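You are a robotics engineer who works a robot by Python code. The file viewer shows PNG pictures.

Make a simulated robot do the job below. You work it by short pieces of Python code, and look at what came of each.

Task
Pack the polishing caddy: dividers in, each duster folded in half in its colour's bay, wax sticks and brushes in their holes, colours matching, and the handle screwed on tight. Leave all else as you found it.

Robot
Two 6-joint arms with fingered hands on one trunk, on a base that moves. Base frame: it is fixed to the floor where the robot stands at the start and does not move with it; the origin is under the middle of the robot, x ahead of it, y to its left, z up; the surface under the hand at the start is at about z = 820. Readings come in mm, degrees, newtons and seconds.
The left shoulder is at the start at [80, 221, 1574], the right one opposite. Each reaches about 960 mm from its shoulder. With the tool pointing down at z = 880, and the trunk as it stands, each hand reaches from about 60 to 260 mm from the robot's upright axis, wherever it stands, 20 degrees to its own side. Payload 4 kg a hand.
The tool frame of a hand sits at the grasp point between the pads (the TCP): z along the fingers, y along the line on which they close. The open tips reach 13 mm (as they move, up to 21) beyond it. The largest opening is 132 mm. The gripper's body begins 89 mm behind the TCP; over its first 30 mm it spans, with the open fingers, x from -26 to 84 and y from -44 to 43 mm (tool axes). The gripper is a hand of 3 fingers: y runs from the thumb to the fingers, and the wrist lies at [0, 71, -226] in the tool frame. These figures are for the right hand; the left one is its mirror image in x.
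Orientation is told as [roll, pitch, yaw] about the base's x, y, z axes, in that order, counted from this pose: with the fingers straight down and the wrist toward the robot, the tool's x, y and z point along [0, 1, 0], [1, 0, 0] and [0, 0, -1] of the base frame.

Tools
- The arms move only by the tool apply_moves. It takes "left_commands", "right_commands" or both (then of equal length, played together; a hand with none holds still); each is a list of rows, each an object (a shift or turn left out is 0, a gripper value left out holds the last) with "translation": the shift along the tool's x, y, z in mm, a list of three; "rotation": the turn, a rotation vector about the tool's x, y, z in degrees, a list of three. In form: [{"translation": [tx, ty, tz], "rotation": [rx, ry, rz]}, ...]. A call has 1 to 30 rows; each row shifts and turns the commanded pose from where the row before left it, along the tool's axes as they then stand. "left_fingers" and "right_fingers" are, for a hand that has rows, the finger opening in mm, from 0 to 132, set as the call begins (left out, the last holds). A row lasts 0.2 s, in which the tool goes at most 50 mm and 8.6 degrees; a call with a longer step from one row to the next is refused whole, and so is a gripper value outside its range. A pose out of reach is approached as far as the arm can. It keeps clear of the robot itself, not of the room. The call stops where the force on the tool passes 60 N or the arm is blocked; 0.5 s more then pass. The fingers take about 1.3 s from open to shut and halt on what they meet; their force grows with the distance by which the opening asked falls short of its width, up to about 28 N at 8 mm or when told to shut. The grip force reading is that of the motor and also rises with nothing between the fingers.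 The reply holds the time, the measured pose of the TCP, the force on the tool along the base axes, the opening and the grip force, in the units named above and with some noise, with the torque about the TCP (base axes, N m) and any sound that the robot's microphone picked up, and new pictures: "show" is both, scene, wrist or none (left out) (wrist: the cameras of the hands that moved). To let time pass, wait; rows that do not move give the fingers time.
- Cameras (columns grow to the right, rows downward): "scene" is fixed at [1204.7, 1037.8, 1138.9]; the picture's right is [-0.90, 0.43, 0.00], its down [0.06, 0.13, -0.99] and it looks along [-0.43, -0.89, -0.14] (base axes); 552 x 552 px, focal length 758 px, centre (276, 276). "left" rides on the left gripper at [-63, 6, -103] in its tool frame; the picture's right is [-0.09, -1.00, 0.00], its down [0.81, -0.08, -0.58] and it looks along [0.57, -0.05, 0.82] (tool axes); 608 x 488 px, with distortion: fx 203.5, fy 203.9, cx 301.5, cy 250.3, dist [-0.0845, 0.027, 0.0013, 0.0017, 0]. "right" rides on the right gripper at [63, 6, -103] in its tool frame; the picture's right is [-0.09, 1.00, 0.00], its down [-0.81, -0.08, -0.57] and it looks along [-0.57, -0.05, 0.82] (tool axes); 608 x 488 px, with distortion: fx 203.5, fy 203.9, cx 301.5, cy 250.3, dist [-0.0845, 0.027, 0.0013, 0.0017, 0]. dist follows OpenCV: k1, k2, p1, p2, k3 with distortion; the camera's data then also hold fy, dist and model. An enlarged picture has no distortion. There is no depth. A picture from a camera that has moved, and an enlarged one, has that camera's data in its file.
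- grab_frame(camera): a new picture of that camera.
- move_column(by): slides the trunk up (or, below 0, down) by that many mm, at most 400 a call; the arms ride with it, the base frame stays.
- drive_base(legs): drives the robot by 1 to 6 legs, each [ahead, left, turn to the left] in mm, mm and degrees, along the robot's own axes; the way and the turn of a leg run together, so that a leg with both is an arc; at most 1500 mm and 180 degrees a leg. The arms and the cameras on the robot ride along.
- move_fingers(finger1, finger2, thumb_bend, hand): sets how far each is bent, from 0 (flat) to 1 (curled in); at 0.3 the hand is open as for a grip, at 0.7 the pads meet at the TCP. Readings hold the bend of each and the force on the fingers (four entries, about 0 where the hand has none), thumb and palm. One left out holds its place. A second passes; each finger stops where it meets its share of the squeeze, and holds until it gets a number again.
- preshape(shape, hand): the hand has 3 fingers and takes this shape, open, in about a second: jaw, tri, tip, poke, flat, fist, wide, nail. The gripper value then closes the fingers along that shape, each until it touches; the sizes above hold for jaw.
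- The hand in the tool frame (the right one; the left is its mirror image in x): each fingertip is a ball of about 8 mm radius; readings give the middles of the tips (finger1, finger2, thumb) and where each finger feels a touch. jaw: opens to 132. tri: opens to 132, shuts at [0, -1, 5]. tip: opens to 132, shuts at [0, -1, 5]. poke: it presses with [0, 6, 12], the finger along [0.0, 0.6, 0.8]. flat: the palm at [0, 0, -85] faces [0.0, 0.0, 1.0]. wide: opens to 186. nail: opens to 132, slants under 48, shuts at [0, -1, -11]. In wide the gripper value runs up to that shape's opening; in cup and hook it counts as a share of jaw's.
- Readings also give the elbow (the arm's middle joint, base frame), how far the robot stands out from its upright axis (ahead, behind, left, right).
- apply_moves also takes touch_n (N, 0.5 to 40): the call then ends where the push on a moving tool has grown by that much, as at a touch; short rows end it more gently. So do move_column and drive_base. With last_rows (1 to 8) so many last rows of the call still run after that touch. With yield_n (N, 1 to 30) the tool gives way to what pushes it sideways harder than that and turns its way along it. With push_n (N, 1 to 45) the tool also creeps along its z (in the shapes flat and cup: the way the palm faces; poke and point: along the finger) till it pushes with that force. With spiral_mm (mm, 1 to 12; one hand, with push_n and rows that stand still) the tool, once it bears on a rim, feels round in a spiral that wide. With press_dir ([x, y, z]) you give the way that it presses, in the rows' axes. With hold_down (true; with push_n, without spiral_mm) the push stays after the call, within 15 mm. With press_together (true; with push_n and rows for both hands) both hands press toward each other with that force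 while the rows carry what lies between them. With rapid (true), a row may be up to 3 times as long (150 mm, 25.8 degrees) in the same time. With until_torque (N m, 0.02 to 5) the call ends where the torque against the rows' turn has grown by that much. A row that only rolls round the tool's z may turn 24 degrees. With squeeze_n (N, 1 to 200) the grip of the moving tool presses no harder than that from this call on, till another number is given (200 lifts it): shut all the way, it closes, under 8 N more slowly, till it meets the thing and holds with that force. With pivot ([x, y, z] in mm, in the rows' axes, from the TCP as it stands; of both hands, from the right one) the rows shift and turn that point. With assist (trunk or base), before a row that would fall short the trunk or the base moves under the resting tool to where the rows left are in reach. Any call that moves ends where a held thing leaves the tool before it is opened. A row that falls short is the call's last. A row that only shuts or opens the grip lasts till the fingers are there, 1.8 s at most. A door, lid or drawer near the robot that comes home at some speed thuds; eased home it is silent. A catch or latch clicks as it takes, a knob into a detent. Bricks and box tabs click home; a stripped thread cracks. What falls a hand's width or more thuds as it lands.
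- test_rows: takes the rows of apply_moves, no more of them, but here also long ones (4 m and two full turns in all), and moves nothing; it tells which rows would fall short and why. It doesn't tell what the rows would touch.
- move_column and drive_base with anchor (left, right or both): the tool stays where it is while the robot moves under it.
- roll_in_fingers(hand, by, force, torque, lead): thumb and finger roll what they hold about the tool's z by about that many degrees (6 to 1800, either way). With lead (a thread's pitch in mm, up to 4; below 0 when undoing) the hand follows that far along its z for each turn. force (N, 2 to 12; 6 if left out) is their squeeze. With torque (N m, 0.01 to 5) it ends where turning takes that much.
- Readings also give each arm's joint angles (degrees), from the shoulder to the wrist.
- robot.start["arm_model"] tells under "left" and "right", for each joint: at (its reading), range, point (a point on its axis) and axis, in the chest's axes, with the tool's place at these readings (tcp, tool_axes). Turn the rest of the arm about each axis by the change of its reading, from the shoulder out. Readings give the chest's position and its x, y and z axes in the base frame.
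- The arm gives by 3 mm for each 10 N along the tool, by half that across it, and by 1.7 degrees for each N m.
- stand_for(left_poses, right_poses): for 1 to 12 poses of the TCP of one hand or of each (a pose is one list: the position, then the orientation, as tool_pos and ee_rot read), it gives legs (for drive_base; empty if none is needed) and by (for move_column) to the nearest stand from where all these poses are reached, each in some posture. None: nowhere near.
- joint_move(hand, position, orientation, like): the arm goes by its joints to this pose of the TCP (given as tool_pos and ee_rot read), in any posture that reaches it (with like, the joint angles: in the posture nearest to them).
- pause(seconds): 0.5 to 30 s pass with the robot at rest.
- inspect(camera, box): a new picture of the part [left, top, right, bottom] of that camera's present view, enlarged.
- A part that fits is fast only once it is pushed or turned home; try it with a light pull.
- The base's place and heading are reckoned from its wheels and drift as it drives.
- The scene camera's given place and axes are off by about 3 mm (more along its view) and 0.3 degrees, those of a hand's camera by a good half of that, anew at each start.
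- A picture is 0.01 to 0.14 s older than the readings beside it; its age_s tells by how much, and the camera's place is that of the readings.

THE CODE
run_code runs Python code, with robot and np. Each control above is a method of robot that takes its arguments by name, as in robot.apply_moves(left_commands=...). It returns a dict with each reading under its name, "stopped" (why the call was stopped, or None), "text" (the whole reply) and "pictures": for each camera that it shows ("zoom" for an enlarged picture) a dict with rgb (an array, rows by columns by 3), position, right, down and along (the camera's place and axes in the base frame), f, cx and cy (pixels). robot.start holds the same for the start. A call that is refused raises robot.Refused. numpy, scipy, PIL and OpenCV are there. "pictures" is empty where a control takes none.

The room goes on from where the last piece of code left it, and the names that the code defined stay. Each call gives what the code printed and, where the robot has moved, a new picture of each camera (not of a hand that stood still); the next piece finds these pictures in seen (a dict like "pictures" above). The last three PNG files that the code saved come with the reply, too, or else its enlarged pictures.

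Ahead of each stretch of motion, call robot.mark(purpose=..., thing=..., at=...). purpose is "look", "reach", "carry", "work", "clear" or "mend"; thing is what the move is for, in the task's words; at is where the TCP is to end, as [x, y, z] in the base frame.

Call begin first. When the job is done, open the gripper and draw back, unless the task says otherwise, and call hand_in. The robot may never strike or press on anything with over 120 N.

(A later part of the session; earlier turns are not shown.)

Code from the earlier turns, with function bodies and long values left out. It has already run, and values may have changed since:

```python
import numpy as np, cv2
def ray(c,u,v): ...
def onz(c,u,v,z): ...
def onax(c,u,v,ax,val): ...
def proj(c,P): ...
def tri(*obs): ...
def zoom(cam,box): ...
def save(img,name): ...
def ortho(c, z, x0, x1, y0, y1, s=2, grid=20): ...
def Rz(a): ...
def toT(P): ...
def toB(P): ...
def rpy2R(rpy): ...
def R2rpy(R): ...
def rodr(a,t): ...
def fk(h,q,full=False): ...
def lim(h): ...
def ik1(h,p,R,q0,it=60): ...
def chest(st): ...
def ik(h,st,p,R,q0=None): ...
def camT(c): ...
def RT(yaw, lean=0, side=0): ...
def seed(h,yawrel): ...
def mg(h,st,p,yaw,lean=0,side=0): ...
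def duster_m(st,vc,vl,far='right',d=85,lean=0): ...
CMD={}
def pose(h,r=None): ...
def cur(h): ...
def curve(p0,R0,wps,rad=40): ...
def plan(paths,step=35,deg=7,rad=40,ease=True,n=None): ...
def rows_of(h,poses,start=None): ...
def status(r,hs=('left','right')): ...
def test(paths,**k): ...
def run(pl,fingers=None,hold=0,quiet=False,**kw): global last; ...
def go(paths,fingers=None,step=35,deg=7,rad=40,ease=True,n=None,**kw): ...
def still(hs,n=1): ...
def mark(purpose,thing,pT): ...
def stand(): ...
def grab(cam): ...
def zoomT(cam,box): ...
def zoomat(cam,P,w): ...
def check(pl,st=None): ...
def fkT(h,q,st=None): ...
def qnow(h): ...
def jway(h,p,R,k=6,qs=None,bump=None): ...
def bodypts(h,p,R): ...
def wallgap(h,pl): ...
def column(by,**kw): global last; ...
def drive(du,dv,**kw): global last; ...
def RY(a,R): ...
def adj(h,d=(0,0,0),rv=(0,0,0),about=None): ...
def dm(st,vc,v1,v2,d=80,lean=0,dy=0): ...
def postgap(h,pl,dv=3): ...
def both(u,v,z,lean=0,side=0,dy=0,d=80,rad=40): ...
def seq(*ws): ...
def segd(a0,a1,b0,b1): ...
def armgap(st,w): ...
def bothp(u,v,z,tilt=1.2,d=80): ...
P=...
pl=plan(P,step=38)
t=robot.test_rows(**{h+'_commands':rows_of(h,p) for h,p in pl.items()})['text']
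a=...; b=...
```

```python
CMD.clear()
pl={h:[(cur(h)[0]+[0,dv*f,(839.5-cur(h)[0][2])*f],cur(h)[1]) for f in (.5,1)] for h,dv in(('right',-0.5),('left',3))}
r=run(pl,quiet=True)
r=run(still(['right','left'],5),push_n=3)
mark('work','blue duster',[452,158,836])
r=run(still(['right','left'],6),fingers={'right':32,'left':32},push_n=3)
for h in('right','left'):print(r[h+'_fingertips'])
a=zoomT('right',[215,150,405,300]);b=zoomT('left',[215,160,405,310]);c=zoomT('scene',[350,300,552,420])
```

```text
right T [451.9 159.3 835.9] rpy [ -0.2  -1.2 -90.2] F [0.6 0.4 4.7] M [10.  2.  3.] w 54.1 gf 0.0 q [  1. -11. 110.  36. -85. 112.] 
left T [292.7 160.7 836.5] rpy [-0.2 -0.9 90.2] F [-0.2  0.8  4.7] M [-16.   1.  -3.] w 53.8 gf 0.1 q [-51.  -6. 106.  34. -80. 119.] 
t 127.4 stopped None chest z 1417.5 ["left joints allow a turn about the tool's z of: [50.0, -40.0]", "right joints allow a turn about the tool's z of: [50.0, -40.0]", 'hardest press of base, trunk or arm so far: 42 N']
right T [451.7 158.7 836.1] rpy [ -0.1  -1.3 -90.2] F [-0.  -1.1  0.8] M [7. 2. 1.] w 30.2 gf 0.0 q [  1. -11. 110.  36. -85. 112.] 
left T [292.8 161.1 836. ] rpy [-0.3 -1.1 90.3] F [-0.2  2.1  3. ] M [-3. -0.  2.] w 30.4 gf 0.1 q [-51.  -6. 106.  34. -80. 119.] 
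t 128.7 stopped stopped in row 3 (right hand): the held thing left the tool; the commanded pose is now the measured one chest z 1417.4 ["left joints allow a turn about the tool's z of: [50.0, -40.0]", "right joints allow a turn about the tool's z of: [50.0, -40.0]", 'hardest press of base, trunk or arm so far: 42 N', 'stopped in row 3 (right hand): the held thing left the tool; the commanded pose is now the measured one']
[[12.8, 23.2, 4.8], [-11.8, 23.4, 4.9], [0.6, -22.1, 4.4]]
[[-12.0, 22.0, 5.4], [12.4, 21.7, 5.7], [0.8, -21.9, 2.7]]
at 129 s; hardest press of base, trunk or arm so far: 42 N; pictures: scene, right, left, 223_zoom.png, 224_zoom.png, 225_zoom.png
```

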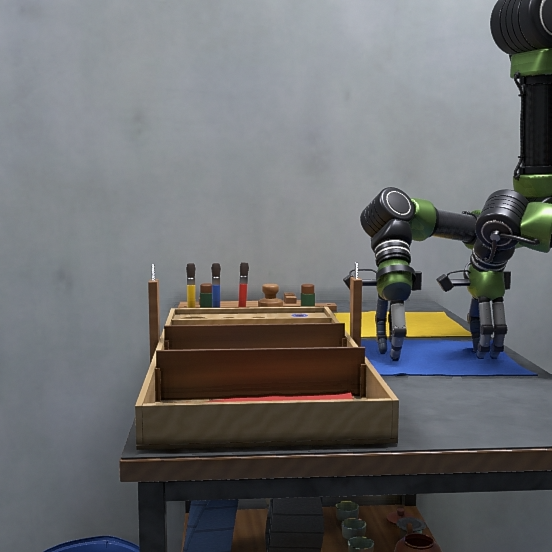

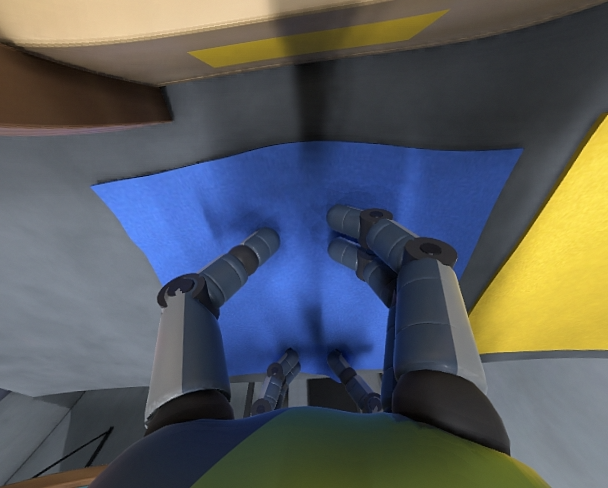

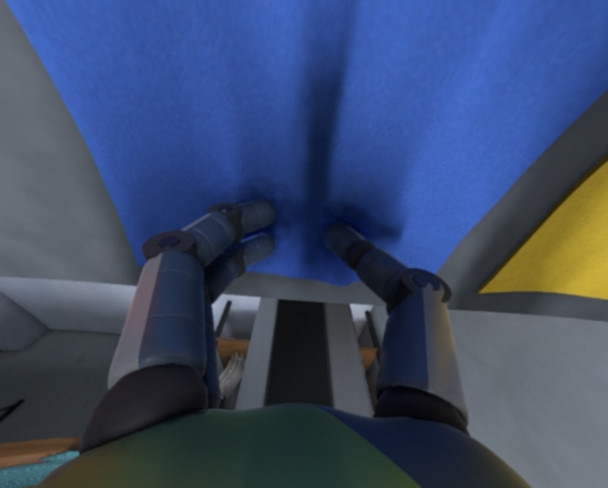

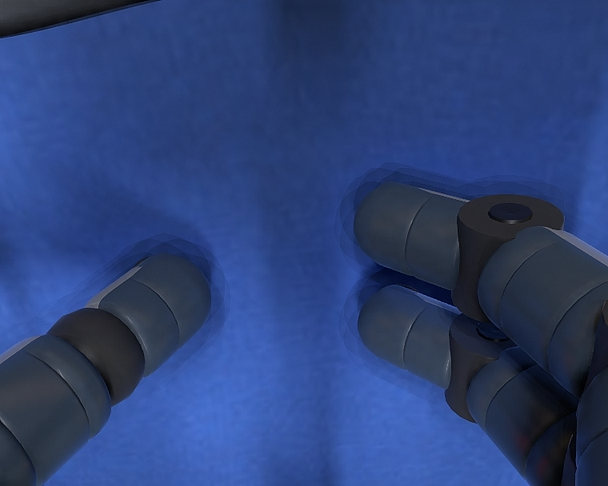

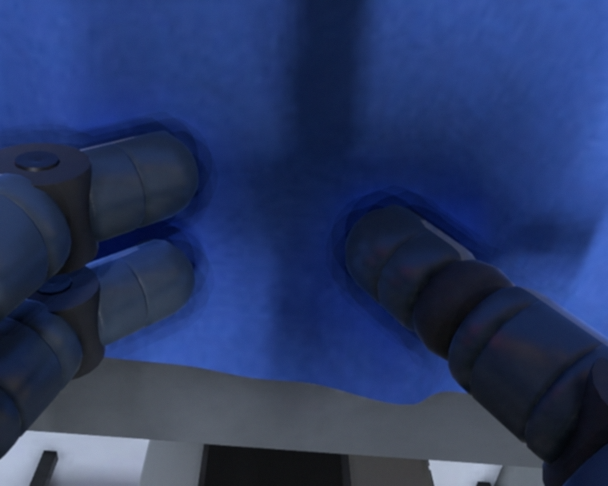

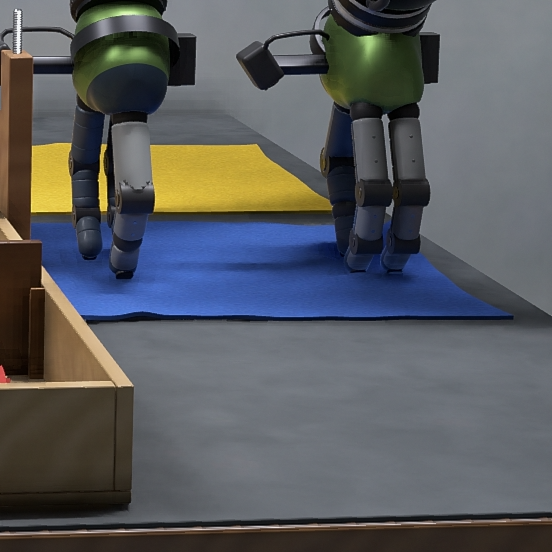

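```python
CMD.clear()
mark('mend','blue duster',[452,158,836])
pl={'right':[adj('right',(0,0,d),(a,0,0)) for d,a in((3,.3),(5,.7),(5,.7))],'left':[adj('left',(0,0,d),(-a,0,0)) for d,a in((3,.3),(5,.7),(5,.7))]}
r=run(pl,quiet=True)
r=run(still(['right','left'],2),fingers={'right':54,'left':54},quiet=True)
r=run(still(['right','left'],7),push_n=6)
a=grab('right');b=grab('left')
save(np.hstack([ortho(a,823,230,520,10,310,1.8,20),ortho(b,823,230,520,10,310,1.8,20)]),'a.png')
for h in('right','left'):print(r[h+'_fingertips'],r[h+'_mean force'],toT(r[h+'_moment'])*100)
```

```text
right T [450.6 157.9 836. ] rpy [  0.   -0.6 -90.1] F [-0.2 -1.3  7.1] M [-1. -0.  3.] w 53.9 gf 0.1 q [  2. -11. 110.  37. -85. 112.] 
left T [293.1 161.7 836.8] rpy [-0.4 -0.5 90.3] F [1.  1.6 5.5] M [-6. -4.  1.] w 53.8 gf 0.1 q [-50.  -6. 106.  34. -80. 119.] 
t 132.6 stopped None chest z 1417.6 ["left joints allow a turn about the tool's z of: [50.0, -40.0]", "right joints allow a turn about the tool's z of: [50.0, -40.0]", 'hardest press of base, trunk or arm so far: 42 N']
[[11.0, 34.7, 5.6], [-11.8, 34.9, 4.4], [-0.3, -35.8, 3.8]] [-0.28, -0.73, 4.0] [-0.9 -0.4  3. ]
[[-11.4, 35.0, 5.1], [12.5, 35.3, 4.9], [-0.3, -34.7, 4.7]] [0.4, 0.5, 4.0] [-5.8 -4.4  1. ]
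at 133 s; hardest press of base, trunk or arm so far: 42 N; pictures: scene, right, left, a.png
```

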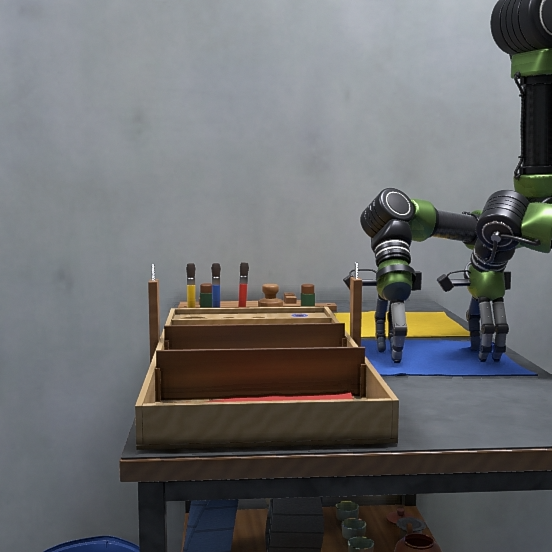

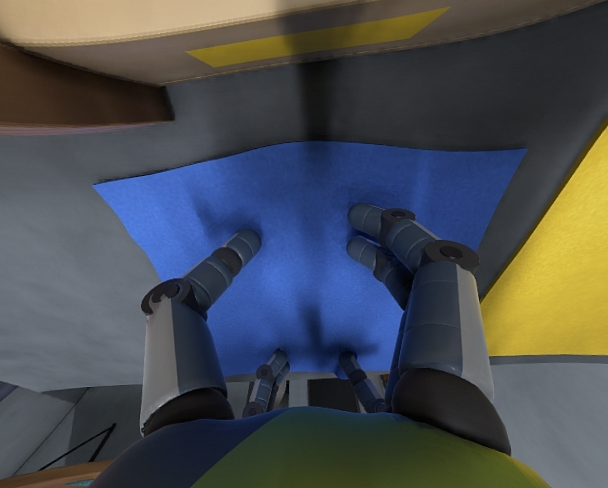

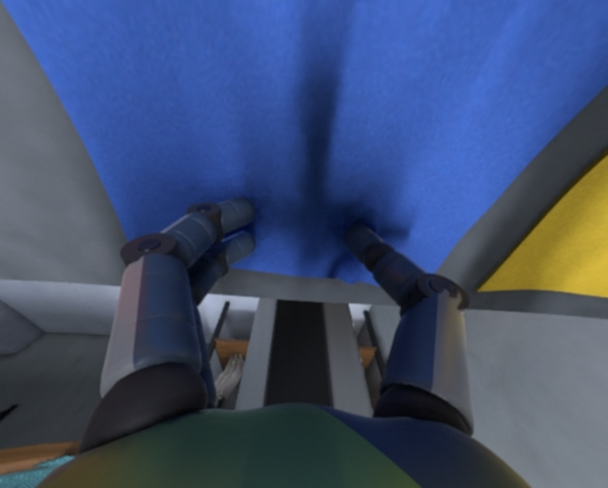

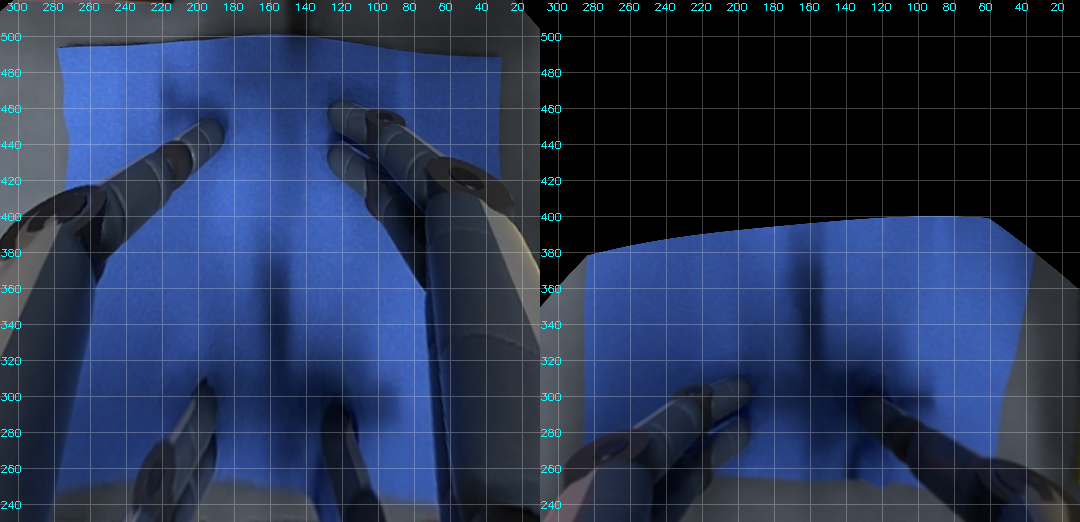

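```python
mark('work','blue duster',[452,158,836])
r=run(still(['right','left'],6),fingers={'right':30,'left':30},push_n=6)
for h in('right','left'):print(r[h+'_fingertips'])
a=zoomT('right',[215,150,405,300]);b=zoomT('left',[215,160,405,310]);c=zoomT('scene',[350,300,552,420])
```

```text
right T [449.5 157.5 834.8] rpy [  0.1  -0.7 -90.1] F [-0.7 -1.6  9.9] M [-6. -1.  0.] w 13.2 gf 1.3 q [  2. -11. 110.  37. -84. 112.] 
left T [295.1 161.1 834.5] rpy [-0.5 -0.6 90.3] F [0.8 1.  7.7] M [3. 3. 1.] w 11.6 gf 1.1 q [-51.  -6. 106.  34. -80. 118.] 
t 134.5 stopped None chest z 1418.2 ["left joints allow a turn about the tool's z of: [50.0, -40.0]", "right joints allow a turn about the tool's z of: [50.0, -50.0]", 'hardest press of base, trunk or arm so far: 42 N']
[[12.2, 10.1, 2.7], [-11.7, 10.0, 3.6], [0.0, -8.1, 0.9]]
[[-12.0, 10.4, 4.2], [12.1, 11.5, 4.4], [0.5, -11.1, 2.4]]
at 134 s; hardest press of base, trunk or arm so far: 42 N; pictures: scene, right, left, 234_zoom.png, 235_zoom.png, 236_zoom.png
```

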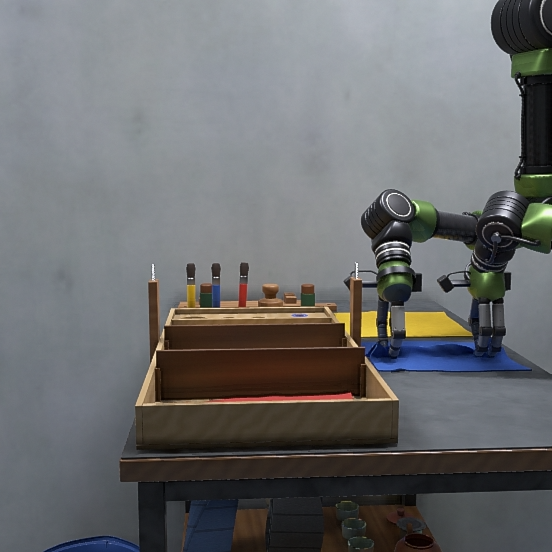

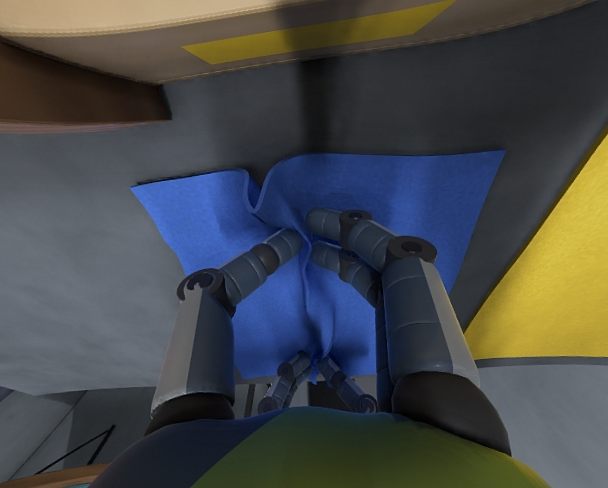

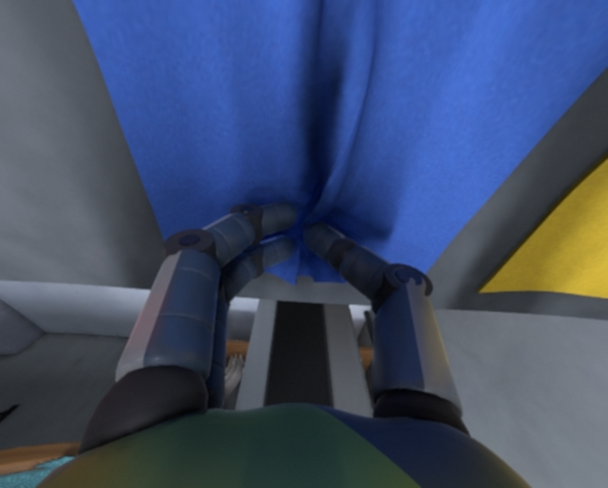

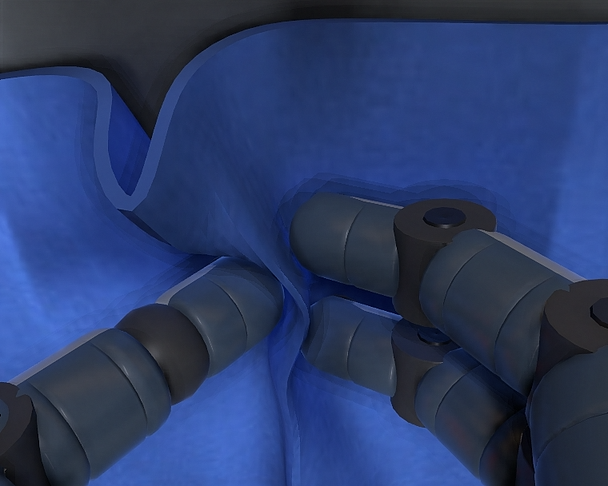

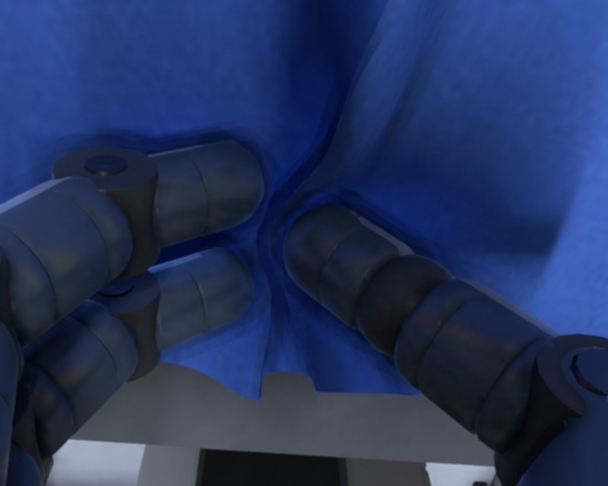

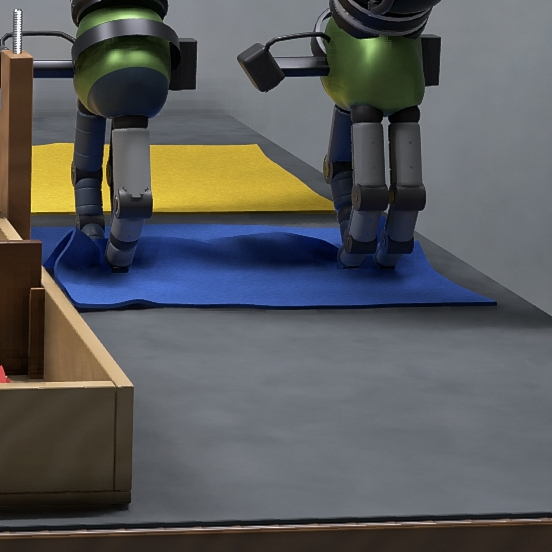

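```python
r=run(still(['right','left'],6),fingers={'right':0,'left':0},push_n=3)
for h in('right','left'):print(r[h+'_fingertips'])
a=grab('right');b=grab('left')
save(np.hstack([ortho(a,823,230,520,10,310,1.8,20),ortho(b,823,230,520,10,310,1.8,20)]),'a.png')
b=zoomT('left',[215,160,405,310]);save(b['rgb'],'b.png')
c=zoomT('right',[260,300,380,400]);save(c['rgb'],'c.png')
```

```text
right T [448.6 157.5 833.6] rpy [ -0.1  -0.7 -90.1] F [ 0.3 -0.5  2.9] M [-3. -2. -2.] w 10.6 gf 28.4 q [  2. -11. 110.  37. -84. 112.] 
left T [293.4 161.5 835.8] rpy [-0.2 -0.6 90.3] F [1.5 0.8 3.5] M [4. 1. 4.] w 9.0 gf 28.2 q [-51.  -6. 106.  34. -80. 119.] 
t 136.1 stopped None chest z 1417.8 ["left joints allow a turn about the tool's z of: [50.0, -40.0]", "right joints allow a turn about the tool's z of: [50.0, -50.0]", 'hardest press of base, trunk or arm so far: 42 N']
[[12.7, 8.0, 2.4], [-12.0, 8.2, 1.3], [-0.2, -5.9, 0.2]]
[[-12.3, 8.7, 2.9], [11.8, 8.4, 3.4], [0.0, -4.1, -0.9]]
at 136 s; hardest press of base, trunk or arm so far: 42 N; pictures: scene, a.png, b.png, c.png
```

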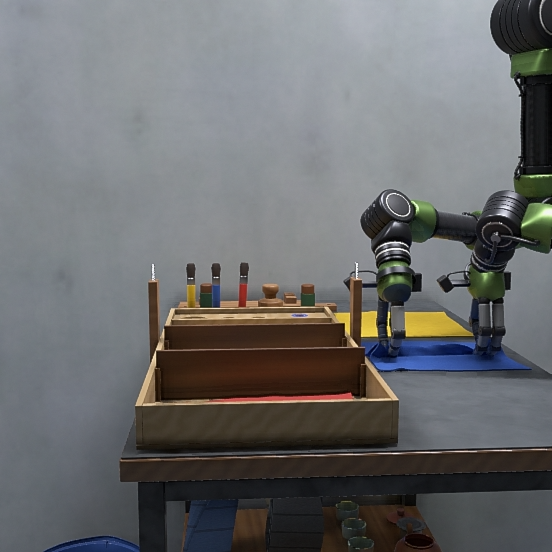

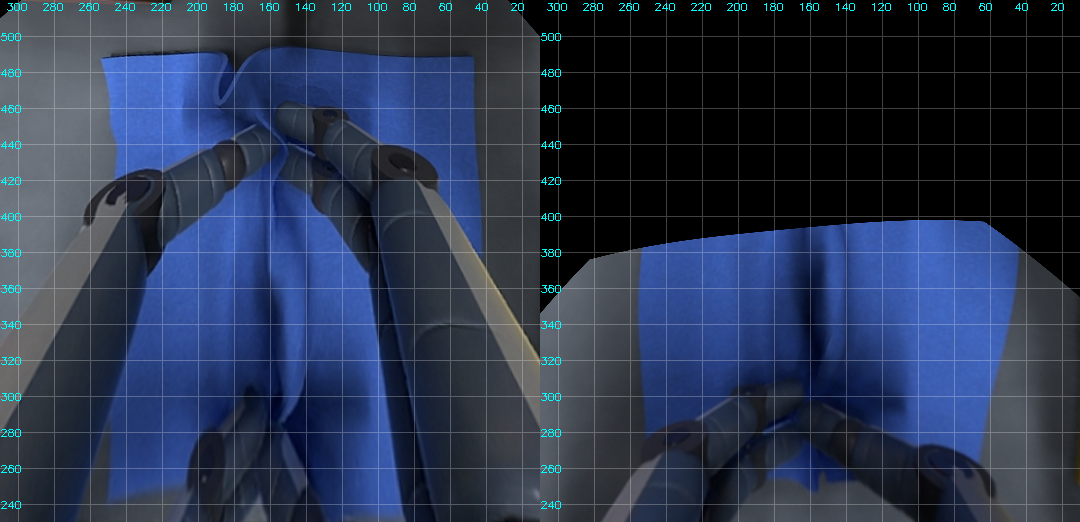

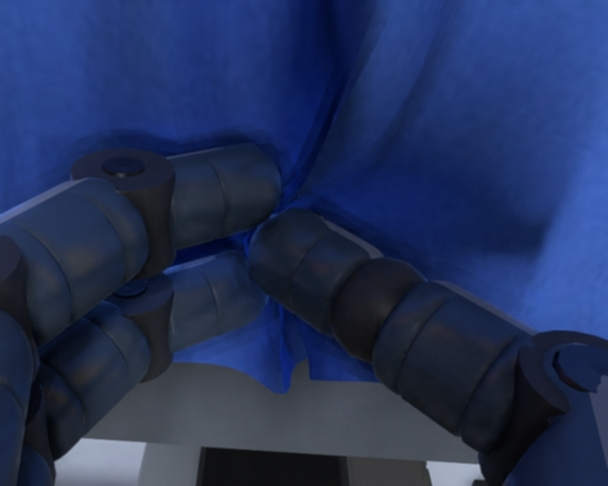

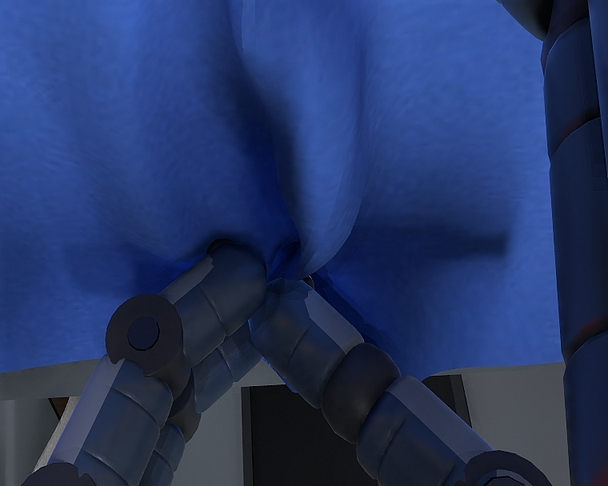

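```python
CMD.clear()
mark('mend','blue duster',[449,147,836])
r=run({h:[adj(h,(0,0,d)) for d in (2,4,5)] for h in('right','left')},quiet=True)
r=run({h:[adj(h,(0,-d,z)) for d,z in ((0,0),(1,1),(5,2),(9,2),(10,2))] for h in('right','left')},fingers={'right':38,'left':38})
a=grab('right');b=grab('left')
save(np.hstack([ortho(a,823,230,520,10,310,1.8,20),ortho(b,823,230,520,10,310,1.8,20)]),'a.png')
b=zoomT('left',[215,160,405,310]);c=zoomT('right',[215,150,405,300]);save(np.hstack([c['rgb'],b['rgb']]),'b.png')
c=zoomT('scene',[350,300,552,420]);save(c['rgb'],'c.png')
```

```text
right T [449.8 148.  838.7] rpy [ -0.1  -0.7 -90.1] F [-0.1  1.1  0.4] M [ 2. -3. -2.] w 39.0 gf 0.0 q [  4. -12. 112.  37. -86. 111.]  err [ 1.1  0.4 -1.9] [0. 0. 0.]
left T [293.7 151.2 840.1] rpy [-0.1 -0.6 90.3] F [-0.3 -0.2 -0.6] M [ 2. -7. -1.] w 38.8 gf 0.0 q [-52.  -6. 106.  34. -80. 120.]  err [ 0.3 -0.3 -2.7] [-0.   0.1  0. ]
t 139.2 stopped None chest z 1417.8 ["left joints allow a turn about the tool's z of: [50.0, -40.0]", "right joints allow a turn about the tool's z of: [50.0, -40.0]", 'hardest press of base, trunk or arm so far: 42 N']
at 139 s; hardest press of base, trunk or arm so far: 42 N; pictures: scene, right, left, a.png, b.png, c.png
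```

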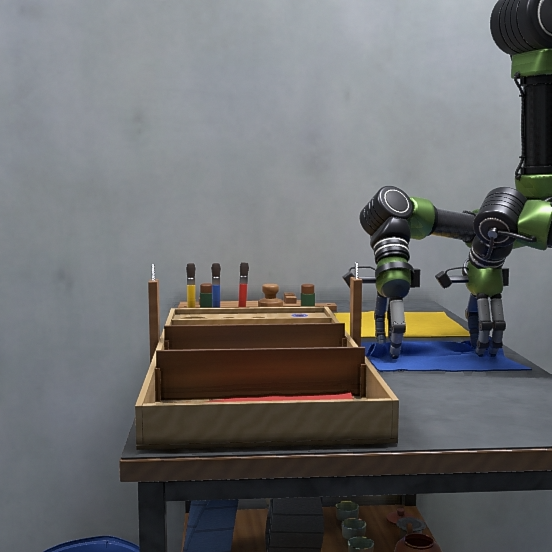

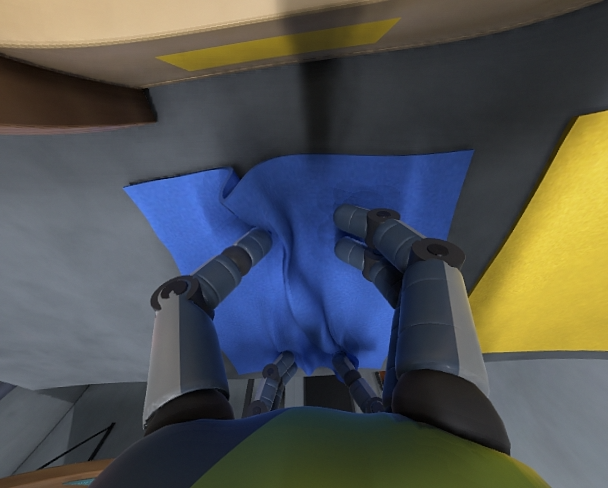

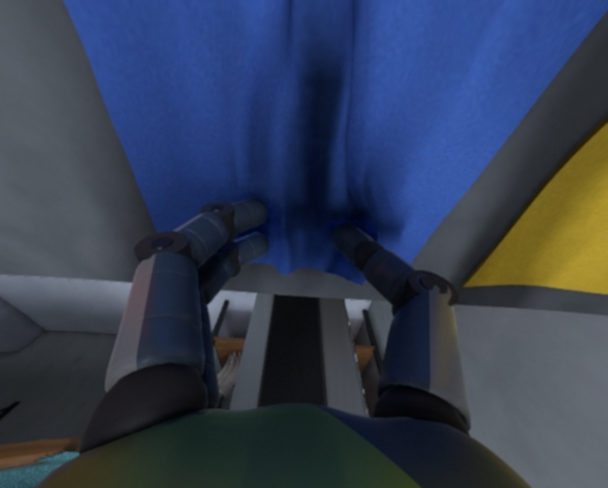

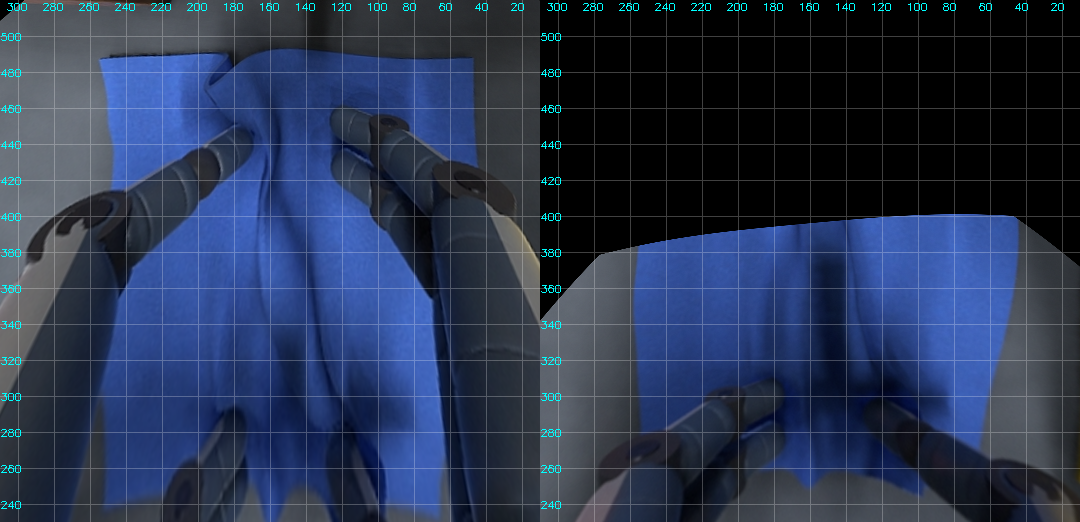

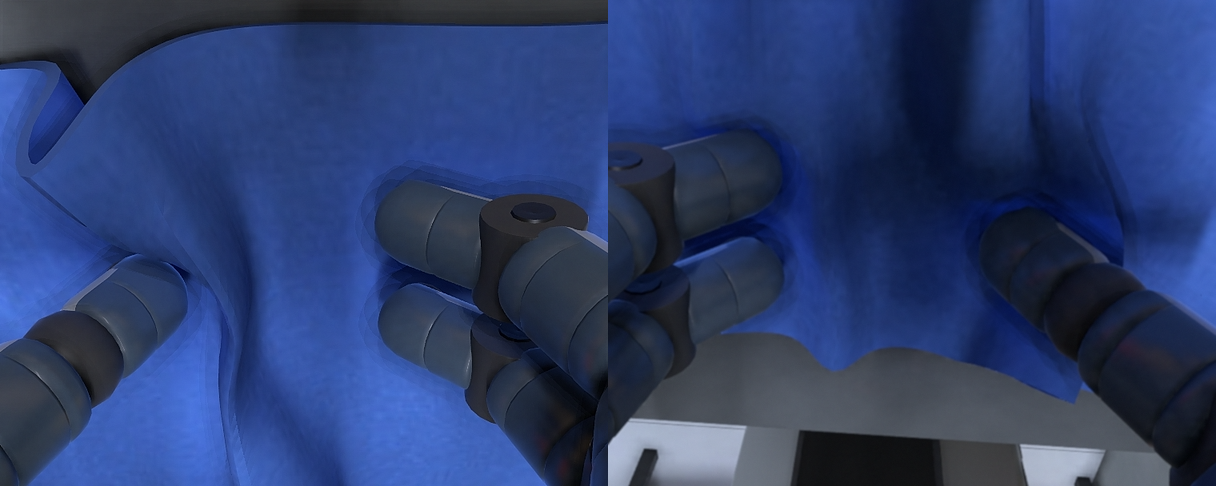

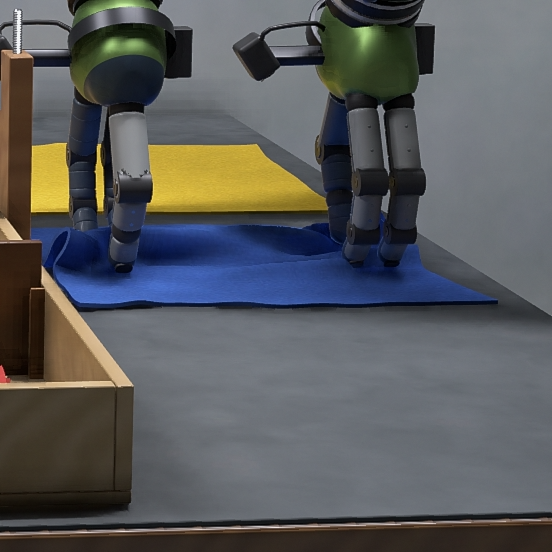

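```python
CMD.clear()
r=run({'right':[adj('right',(0,-1.5,0))]*5},push_n=5)
r=run(still(['right'],5),fingers={'right':24},push_n=4,quiet=True);print(r['right_fingertips'])
c=zoomT('right',[215,150,405,300]);save(c['rgb'],'b.png')
a=grab('right');save(ortho(a,823,230,520,10,310,1.8,20),'a.png')
```

```text
right T [450.6 146.3 836.5] rpy [  0.   -0.5 -90.1] F [-0.8 -0.2  8. ] M [3. 3. 1.] w 35.7 gf 0.0 q [  4. -12. 111.  37. -86. 110.] 
t 140.8 stopped None chest z 1418.3 ["right joints allow a turn about the tool's z of: [50.0, -40.0]", 'hardest press of base, trunk or arm so far: 42 N']
[[12.3, 10.5, 4.2], [-11.8, 11.2, 3.2], [-0.6, -11.4, 2.8]]
at 142 s; hardest press of base, trunk or arm so far: 42 N; pictures: scene, right, b.png, a.png
```

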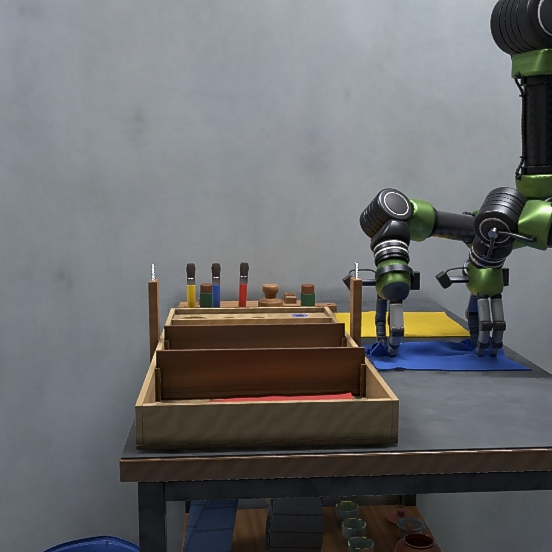

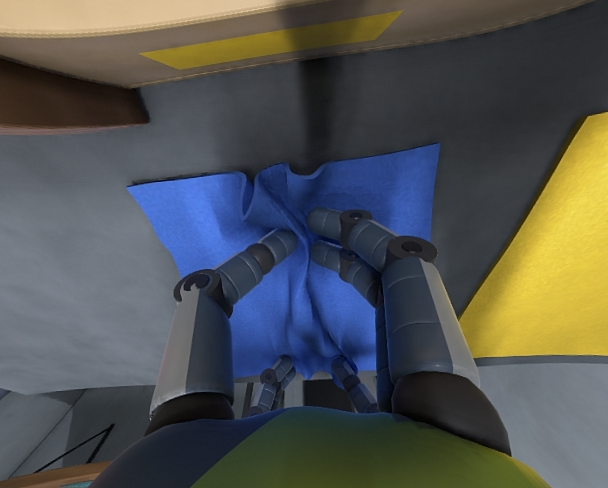

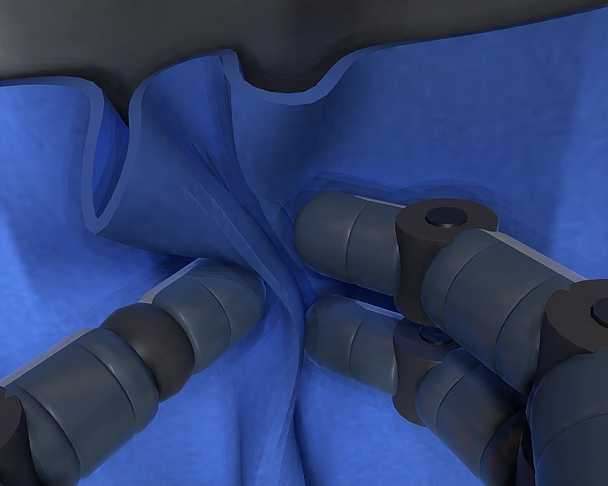

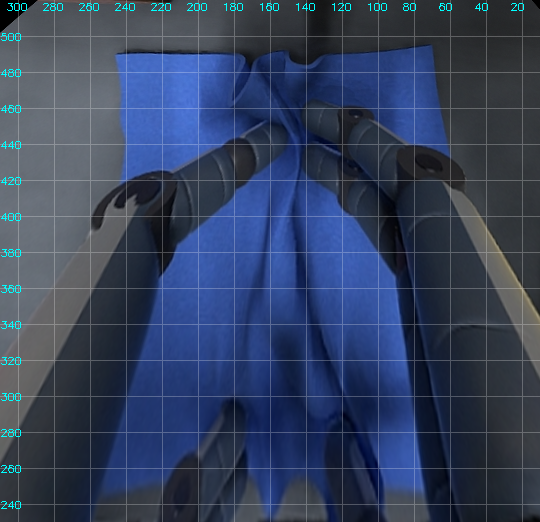

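```python
r=run(still(['right'],5),fingers={'right':0},push_n=2);print(r['right_fingertips'])
CMD.clear()
p,R=cur('left');tip=p+R@[0,27,5]
ps=[adj('left',(0,0,-1),rv=(-a,0,0),about=tip) for a in (4,8,12,14)]
pr=[adj('right',(0,d*0.5,d)) for d in (4,10,16,20)]
r=run({'left':ps,'right':pr},quiet=True)
r=run(still(['left'],4),push_n=3)
p,R=cur('left')
r=run({'left':[(p+[d*0.15,d,0],R) for d in (4,11,19,27,35,43,49,52)]},push_n=3)
a=grab('right');b=grab('left')
save(np.hstack([ortho(a,823,230,520,10,330,1.7,20),ortho(b,823,230,520,10,330,1.7,20)]),'a.png')
c=zoomT('scene',[350,300,552,420]);save(c['rgb'],'c.png')
```

```text
right T [449.7 146.5 834.1] rpy [ -0.1  -0.7 -90.1] F [-0.2 -0.1  0.8] M [-1. -3.  1.] w 10.7 gf 28.1 q [  4. -12. 111.  37. -86. 110.] 
t 143.8 stopped None chest z 1419.7 ["right joints allow a turn about the tool's z of: [50.0, -40.0]", 'hardest press of base, trunk or arm so far: 42 N']
[[12.5, 7.5, 3.3], [-11.8, 7.2, 3.0], [-0.4, -6.6, 0.4]]
left T [293.4 152.4 843.2] rpy [ 0.  13.7 90.2] F [-0.7  0.1 -0.6] M [0. 5. 0.] w 38.8 gf 0.1 q [-44. -10. 106.  50. -77. 109.] 
t 146.5 stopped None chest z 1419.7 ["left joints allow a turn about the tool's z of: [60.0, -50.0]", 'hardest press of base, trunk or arm so far: 42 N']
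left T [301.8 200.1 840. ] rpy [-0.3 13.8 90.2] F [-2.1 -8.9 10.9] M [7. 2. 4.] w 36.9 gf 0.0 q [-35. -10. 107.  52. -83. 102.] 
t 148.7 stopped None chest z 1419.6 ["left joints allow a turn about the tool's z of: [50.0, -60.0]", 'hardest press of base, trunk or arm so far: 42 N']
at 149 s; hardest press of base, trunk or arm so far: 42 N; pictures: scene, right, left, a.png, c.png
```

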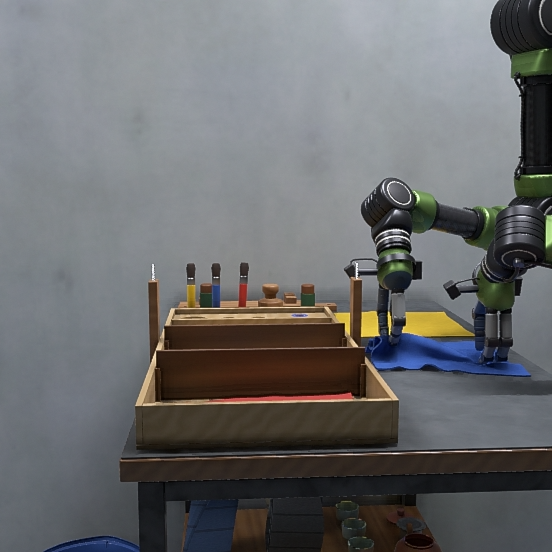

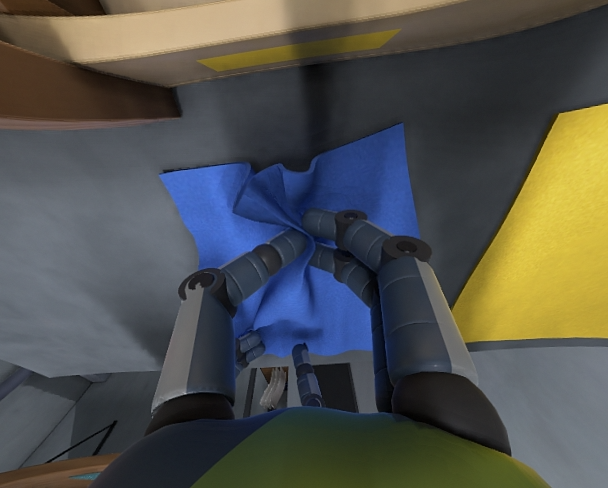

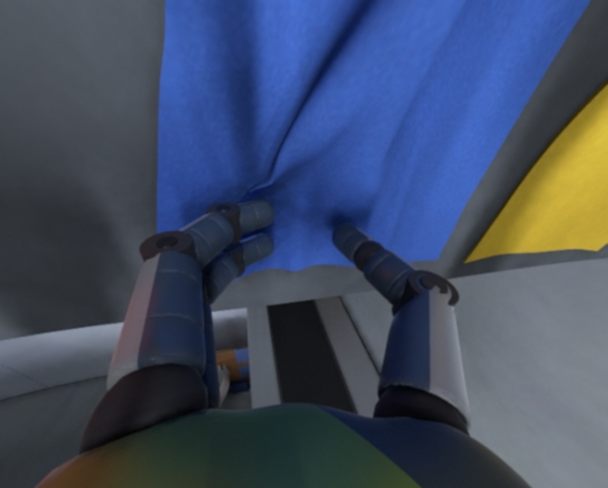

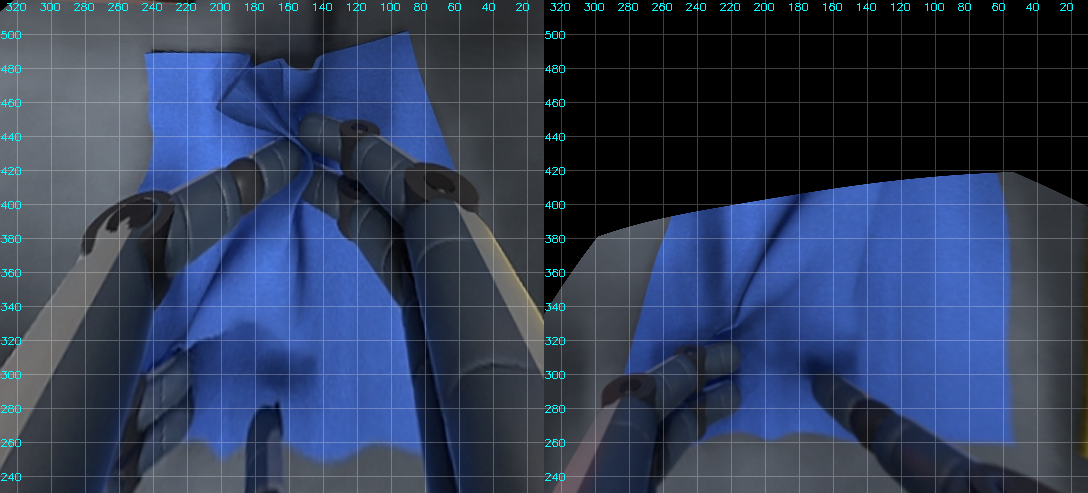

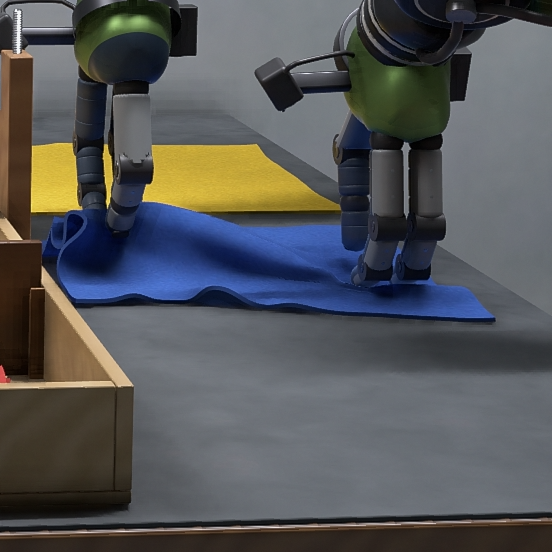

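```python
CMD.clear()
p,R=cur('left')
r=go({'left':[(p+[0,0,14],R,8),([296,165,853],RT(90,0,0.6))]},step=10,deg=4,ease=False,fingers={'left':54})
a=grab('right');b=grab('left')
save(np.hstack([ortho(a,823,230,520,10,330,1.7,20),ortho(b,823,230,520,10,330,1.7,20)]),'a.png')
c=zoomT('scene',[350,300,552,420]);save(c['rgb'],'c.png')
b=zoomT('left',[130,100,480,340]);save(b['rgb'],'b.png')
```

```text
left T [294.8 168.2 846.7] rpy [-0.2 -0.7 90.3] F [-0.4  0.  -0.1] M [-1.  2.  1.] w 54.7 gf 0.0 q [-49.  -6. 108.  34. -82. 119.] 
t 150.3 stopped None chest z 1418.0 ["left joints allow a turn about the tool's z of: [50.0, -40.0]", 'hardest press of base, trunk or arm so far: 42 N']
at 150 s; hardest press of base, trunk or arm so far: 42 N; pictures: scene, left, a.png, c.png, b.png
```

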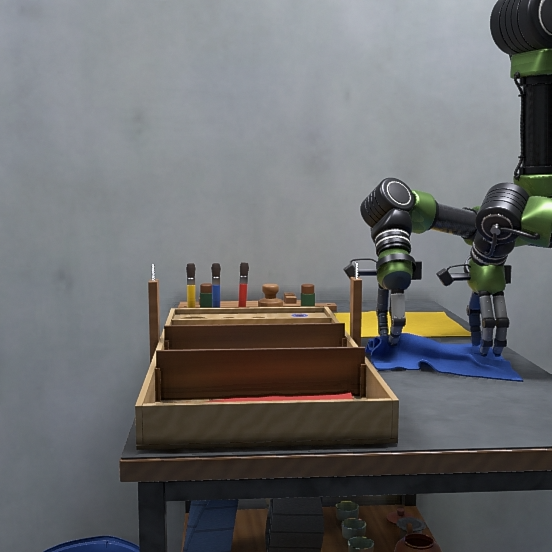

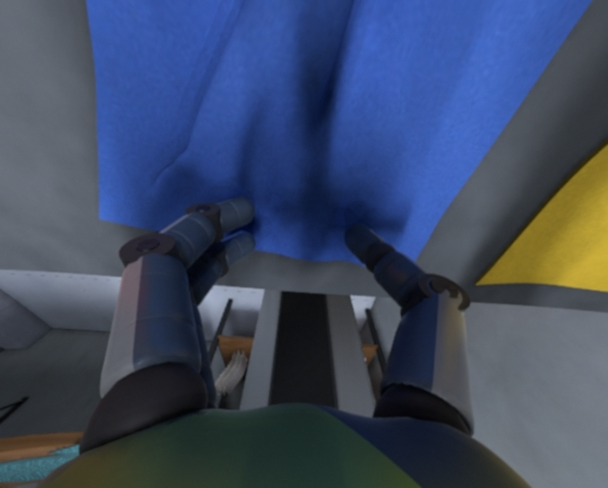

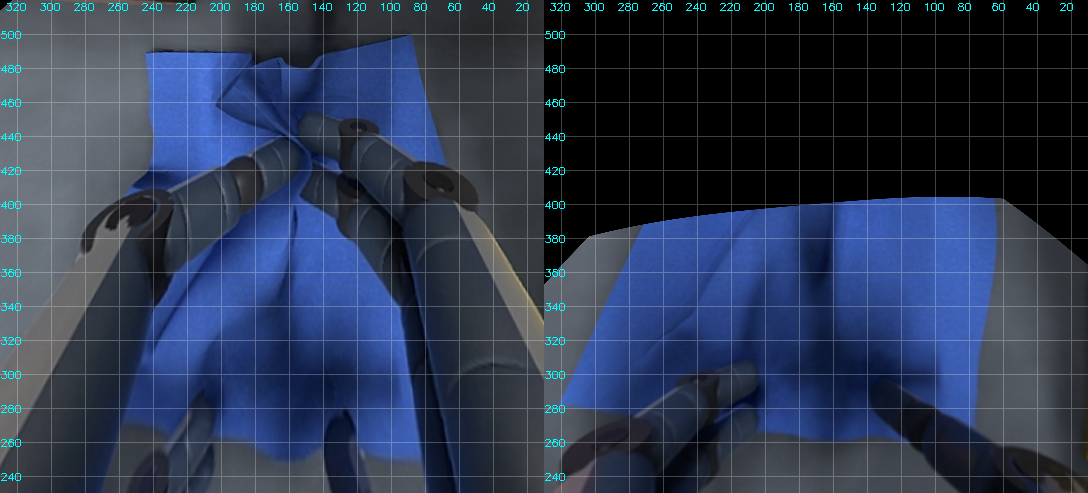

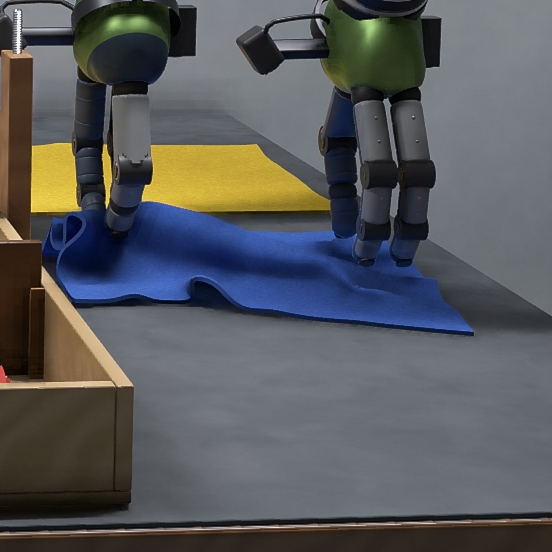

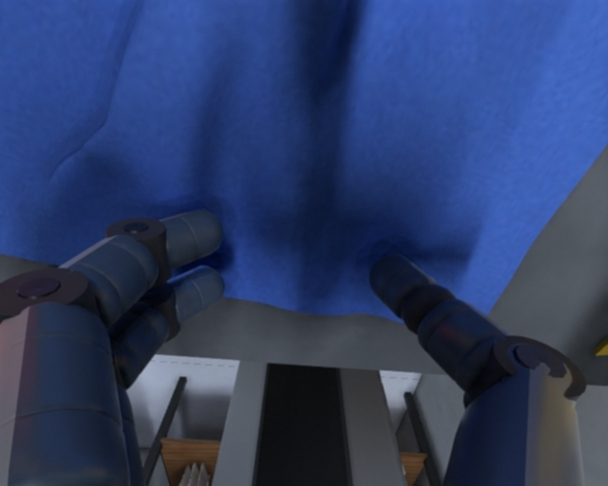

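```python
CMD.clear()
mark('work','blue duster',[300,186,836])
Rl=Rz(-9)@RT(90,0,0.6)
r=go({'left':[([299,184,846],Rl,6),([300,186,840],Rl)]},step=8,deg=4,ease=False,quiet=True)
r=run(still(['left'],5),push_n=5)
print(toT(r['left_moment'])*100)
b=grab('left');save(ortho(b,823,230,420,30,340,2,20),'a.png')
```

```text
left T [300.1 185.3 835.5] rpy [ 0.5 -0.5 80.7] F [-1.2  0.7  7.3] M [-1.  3. -5.] w 54.5 gf 0.1 q [-46.  -5. 105.  38. -89. 108.] 
t 152.8 stopped None chest z 1418.2 ["left joints allow a turn about the tool's z of: [40.0, -60.0]", 'hardest press of base, trunk or arm so far: 42 N']
[-1.1  2.8 -5. ]
at 153 s; hardest press of base, trunk or arm so far: 42 N; pictures: scene, left, a.png
```

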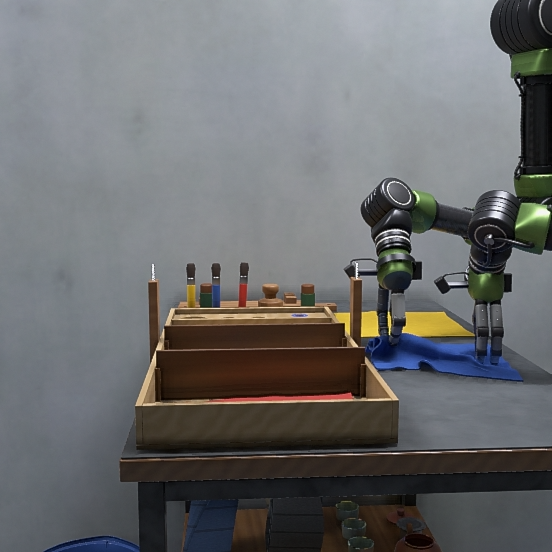

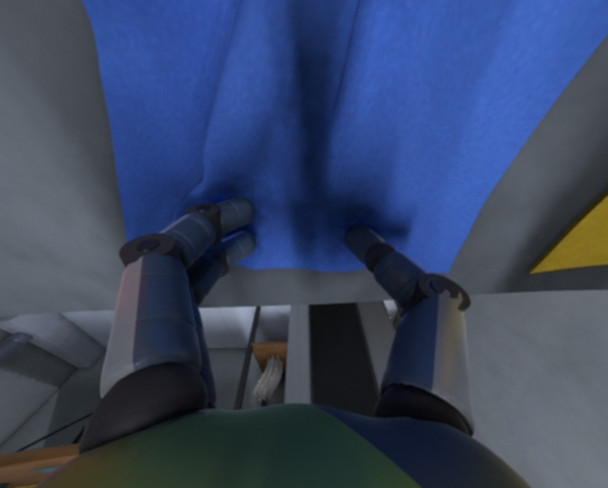

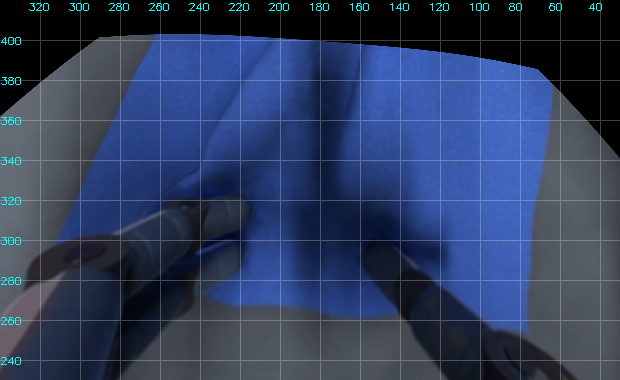

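```python
r=run(still(['left'],6),fingers={'left':32},push_n=4);print(r['left_fingertips'])
b=grab('left');save(ortho(b,823,230,420,30,340,2,20),'a.png')
b=zoomT('left',[215,160,405,310]);save(b['rgb'],'b.png')
c=zoomT('scene',[350,300,552,420]);save(c['rgb'],'c.png')
```

```text
left T [300.2 185.4 834.3] rpy [ 0.5 -0.5 81. ] F [-0.  -0.2  6.6] M [ 1.  4. -5.] w 13.9 gf 0.5 q [-46.  -5. 105.  38. -89. 108.] 
t 154.8 stopped None chest z 1418.0 ["left joints allow a turn about the tool's z of: [40.0, -60.0]", 'hardest press of base, trunk or arm so far: 42 N']
[[-11.9, 12.4, 3.7], [11.8, 10.9, 4.1], [-0.7, -11.4, 2.3]]
at 155 s; hardest press of base, trunk or arm so far: 42 N; pictures: scene, left, a.png, b.png, c.png
```

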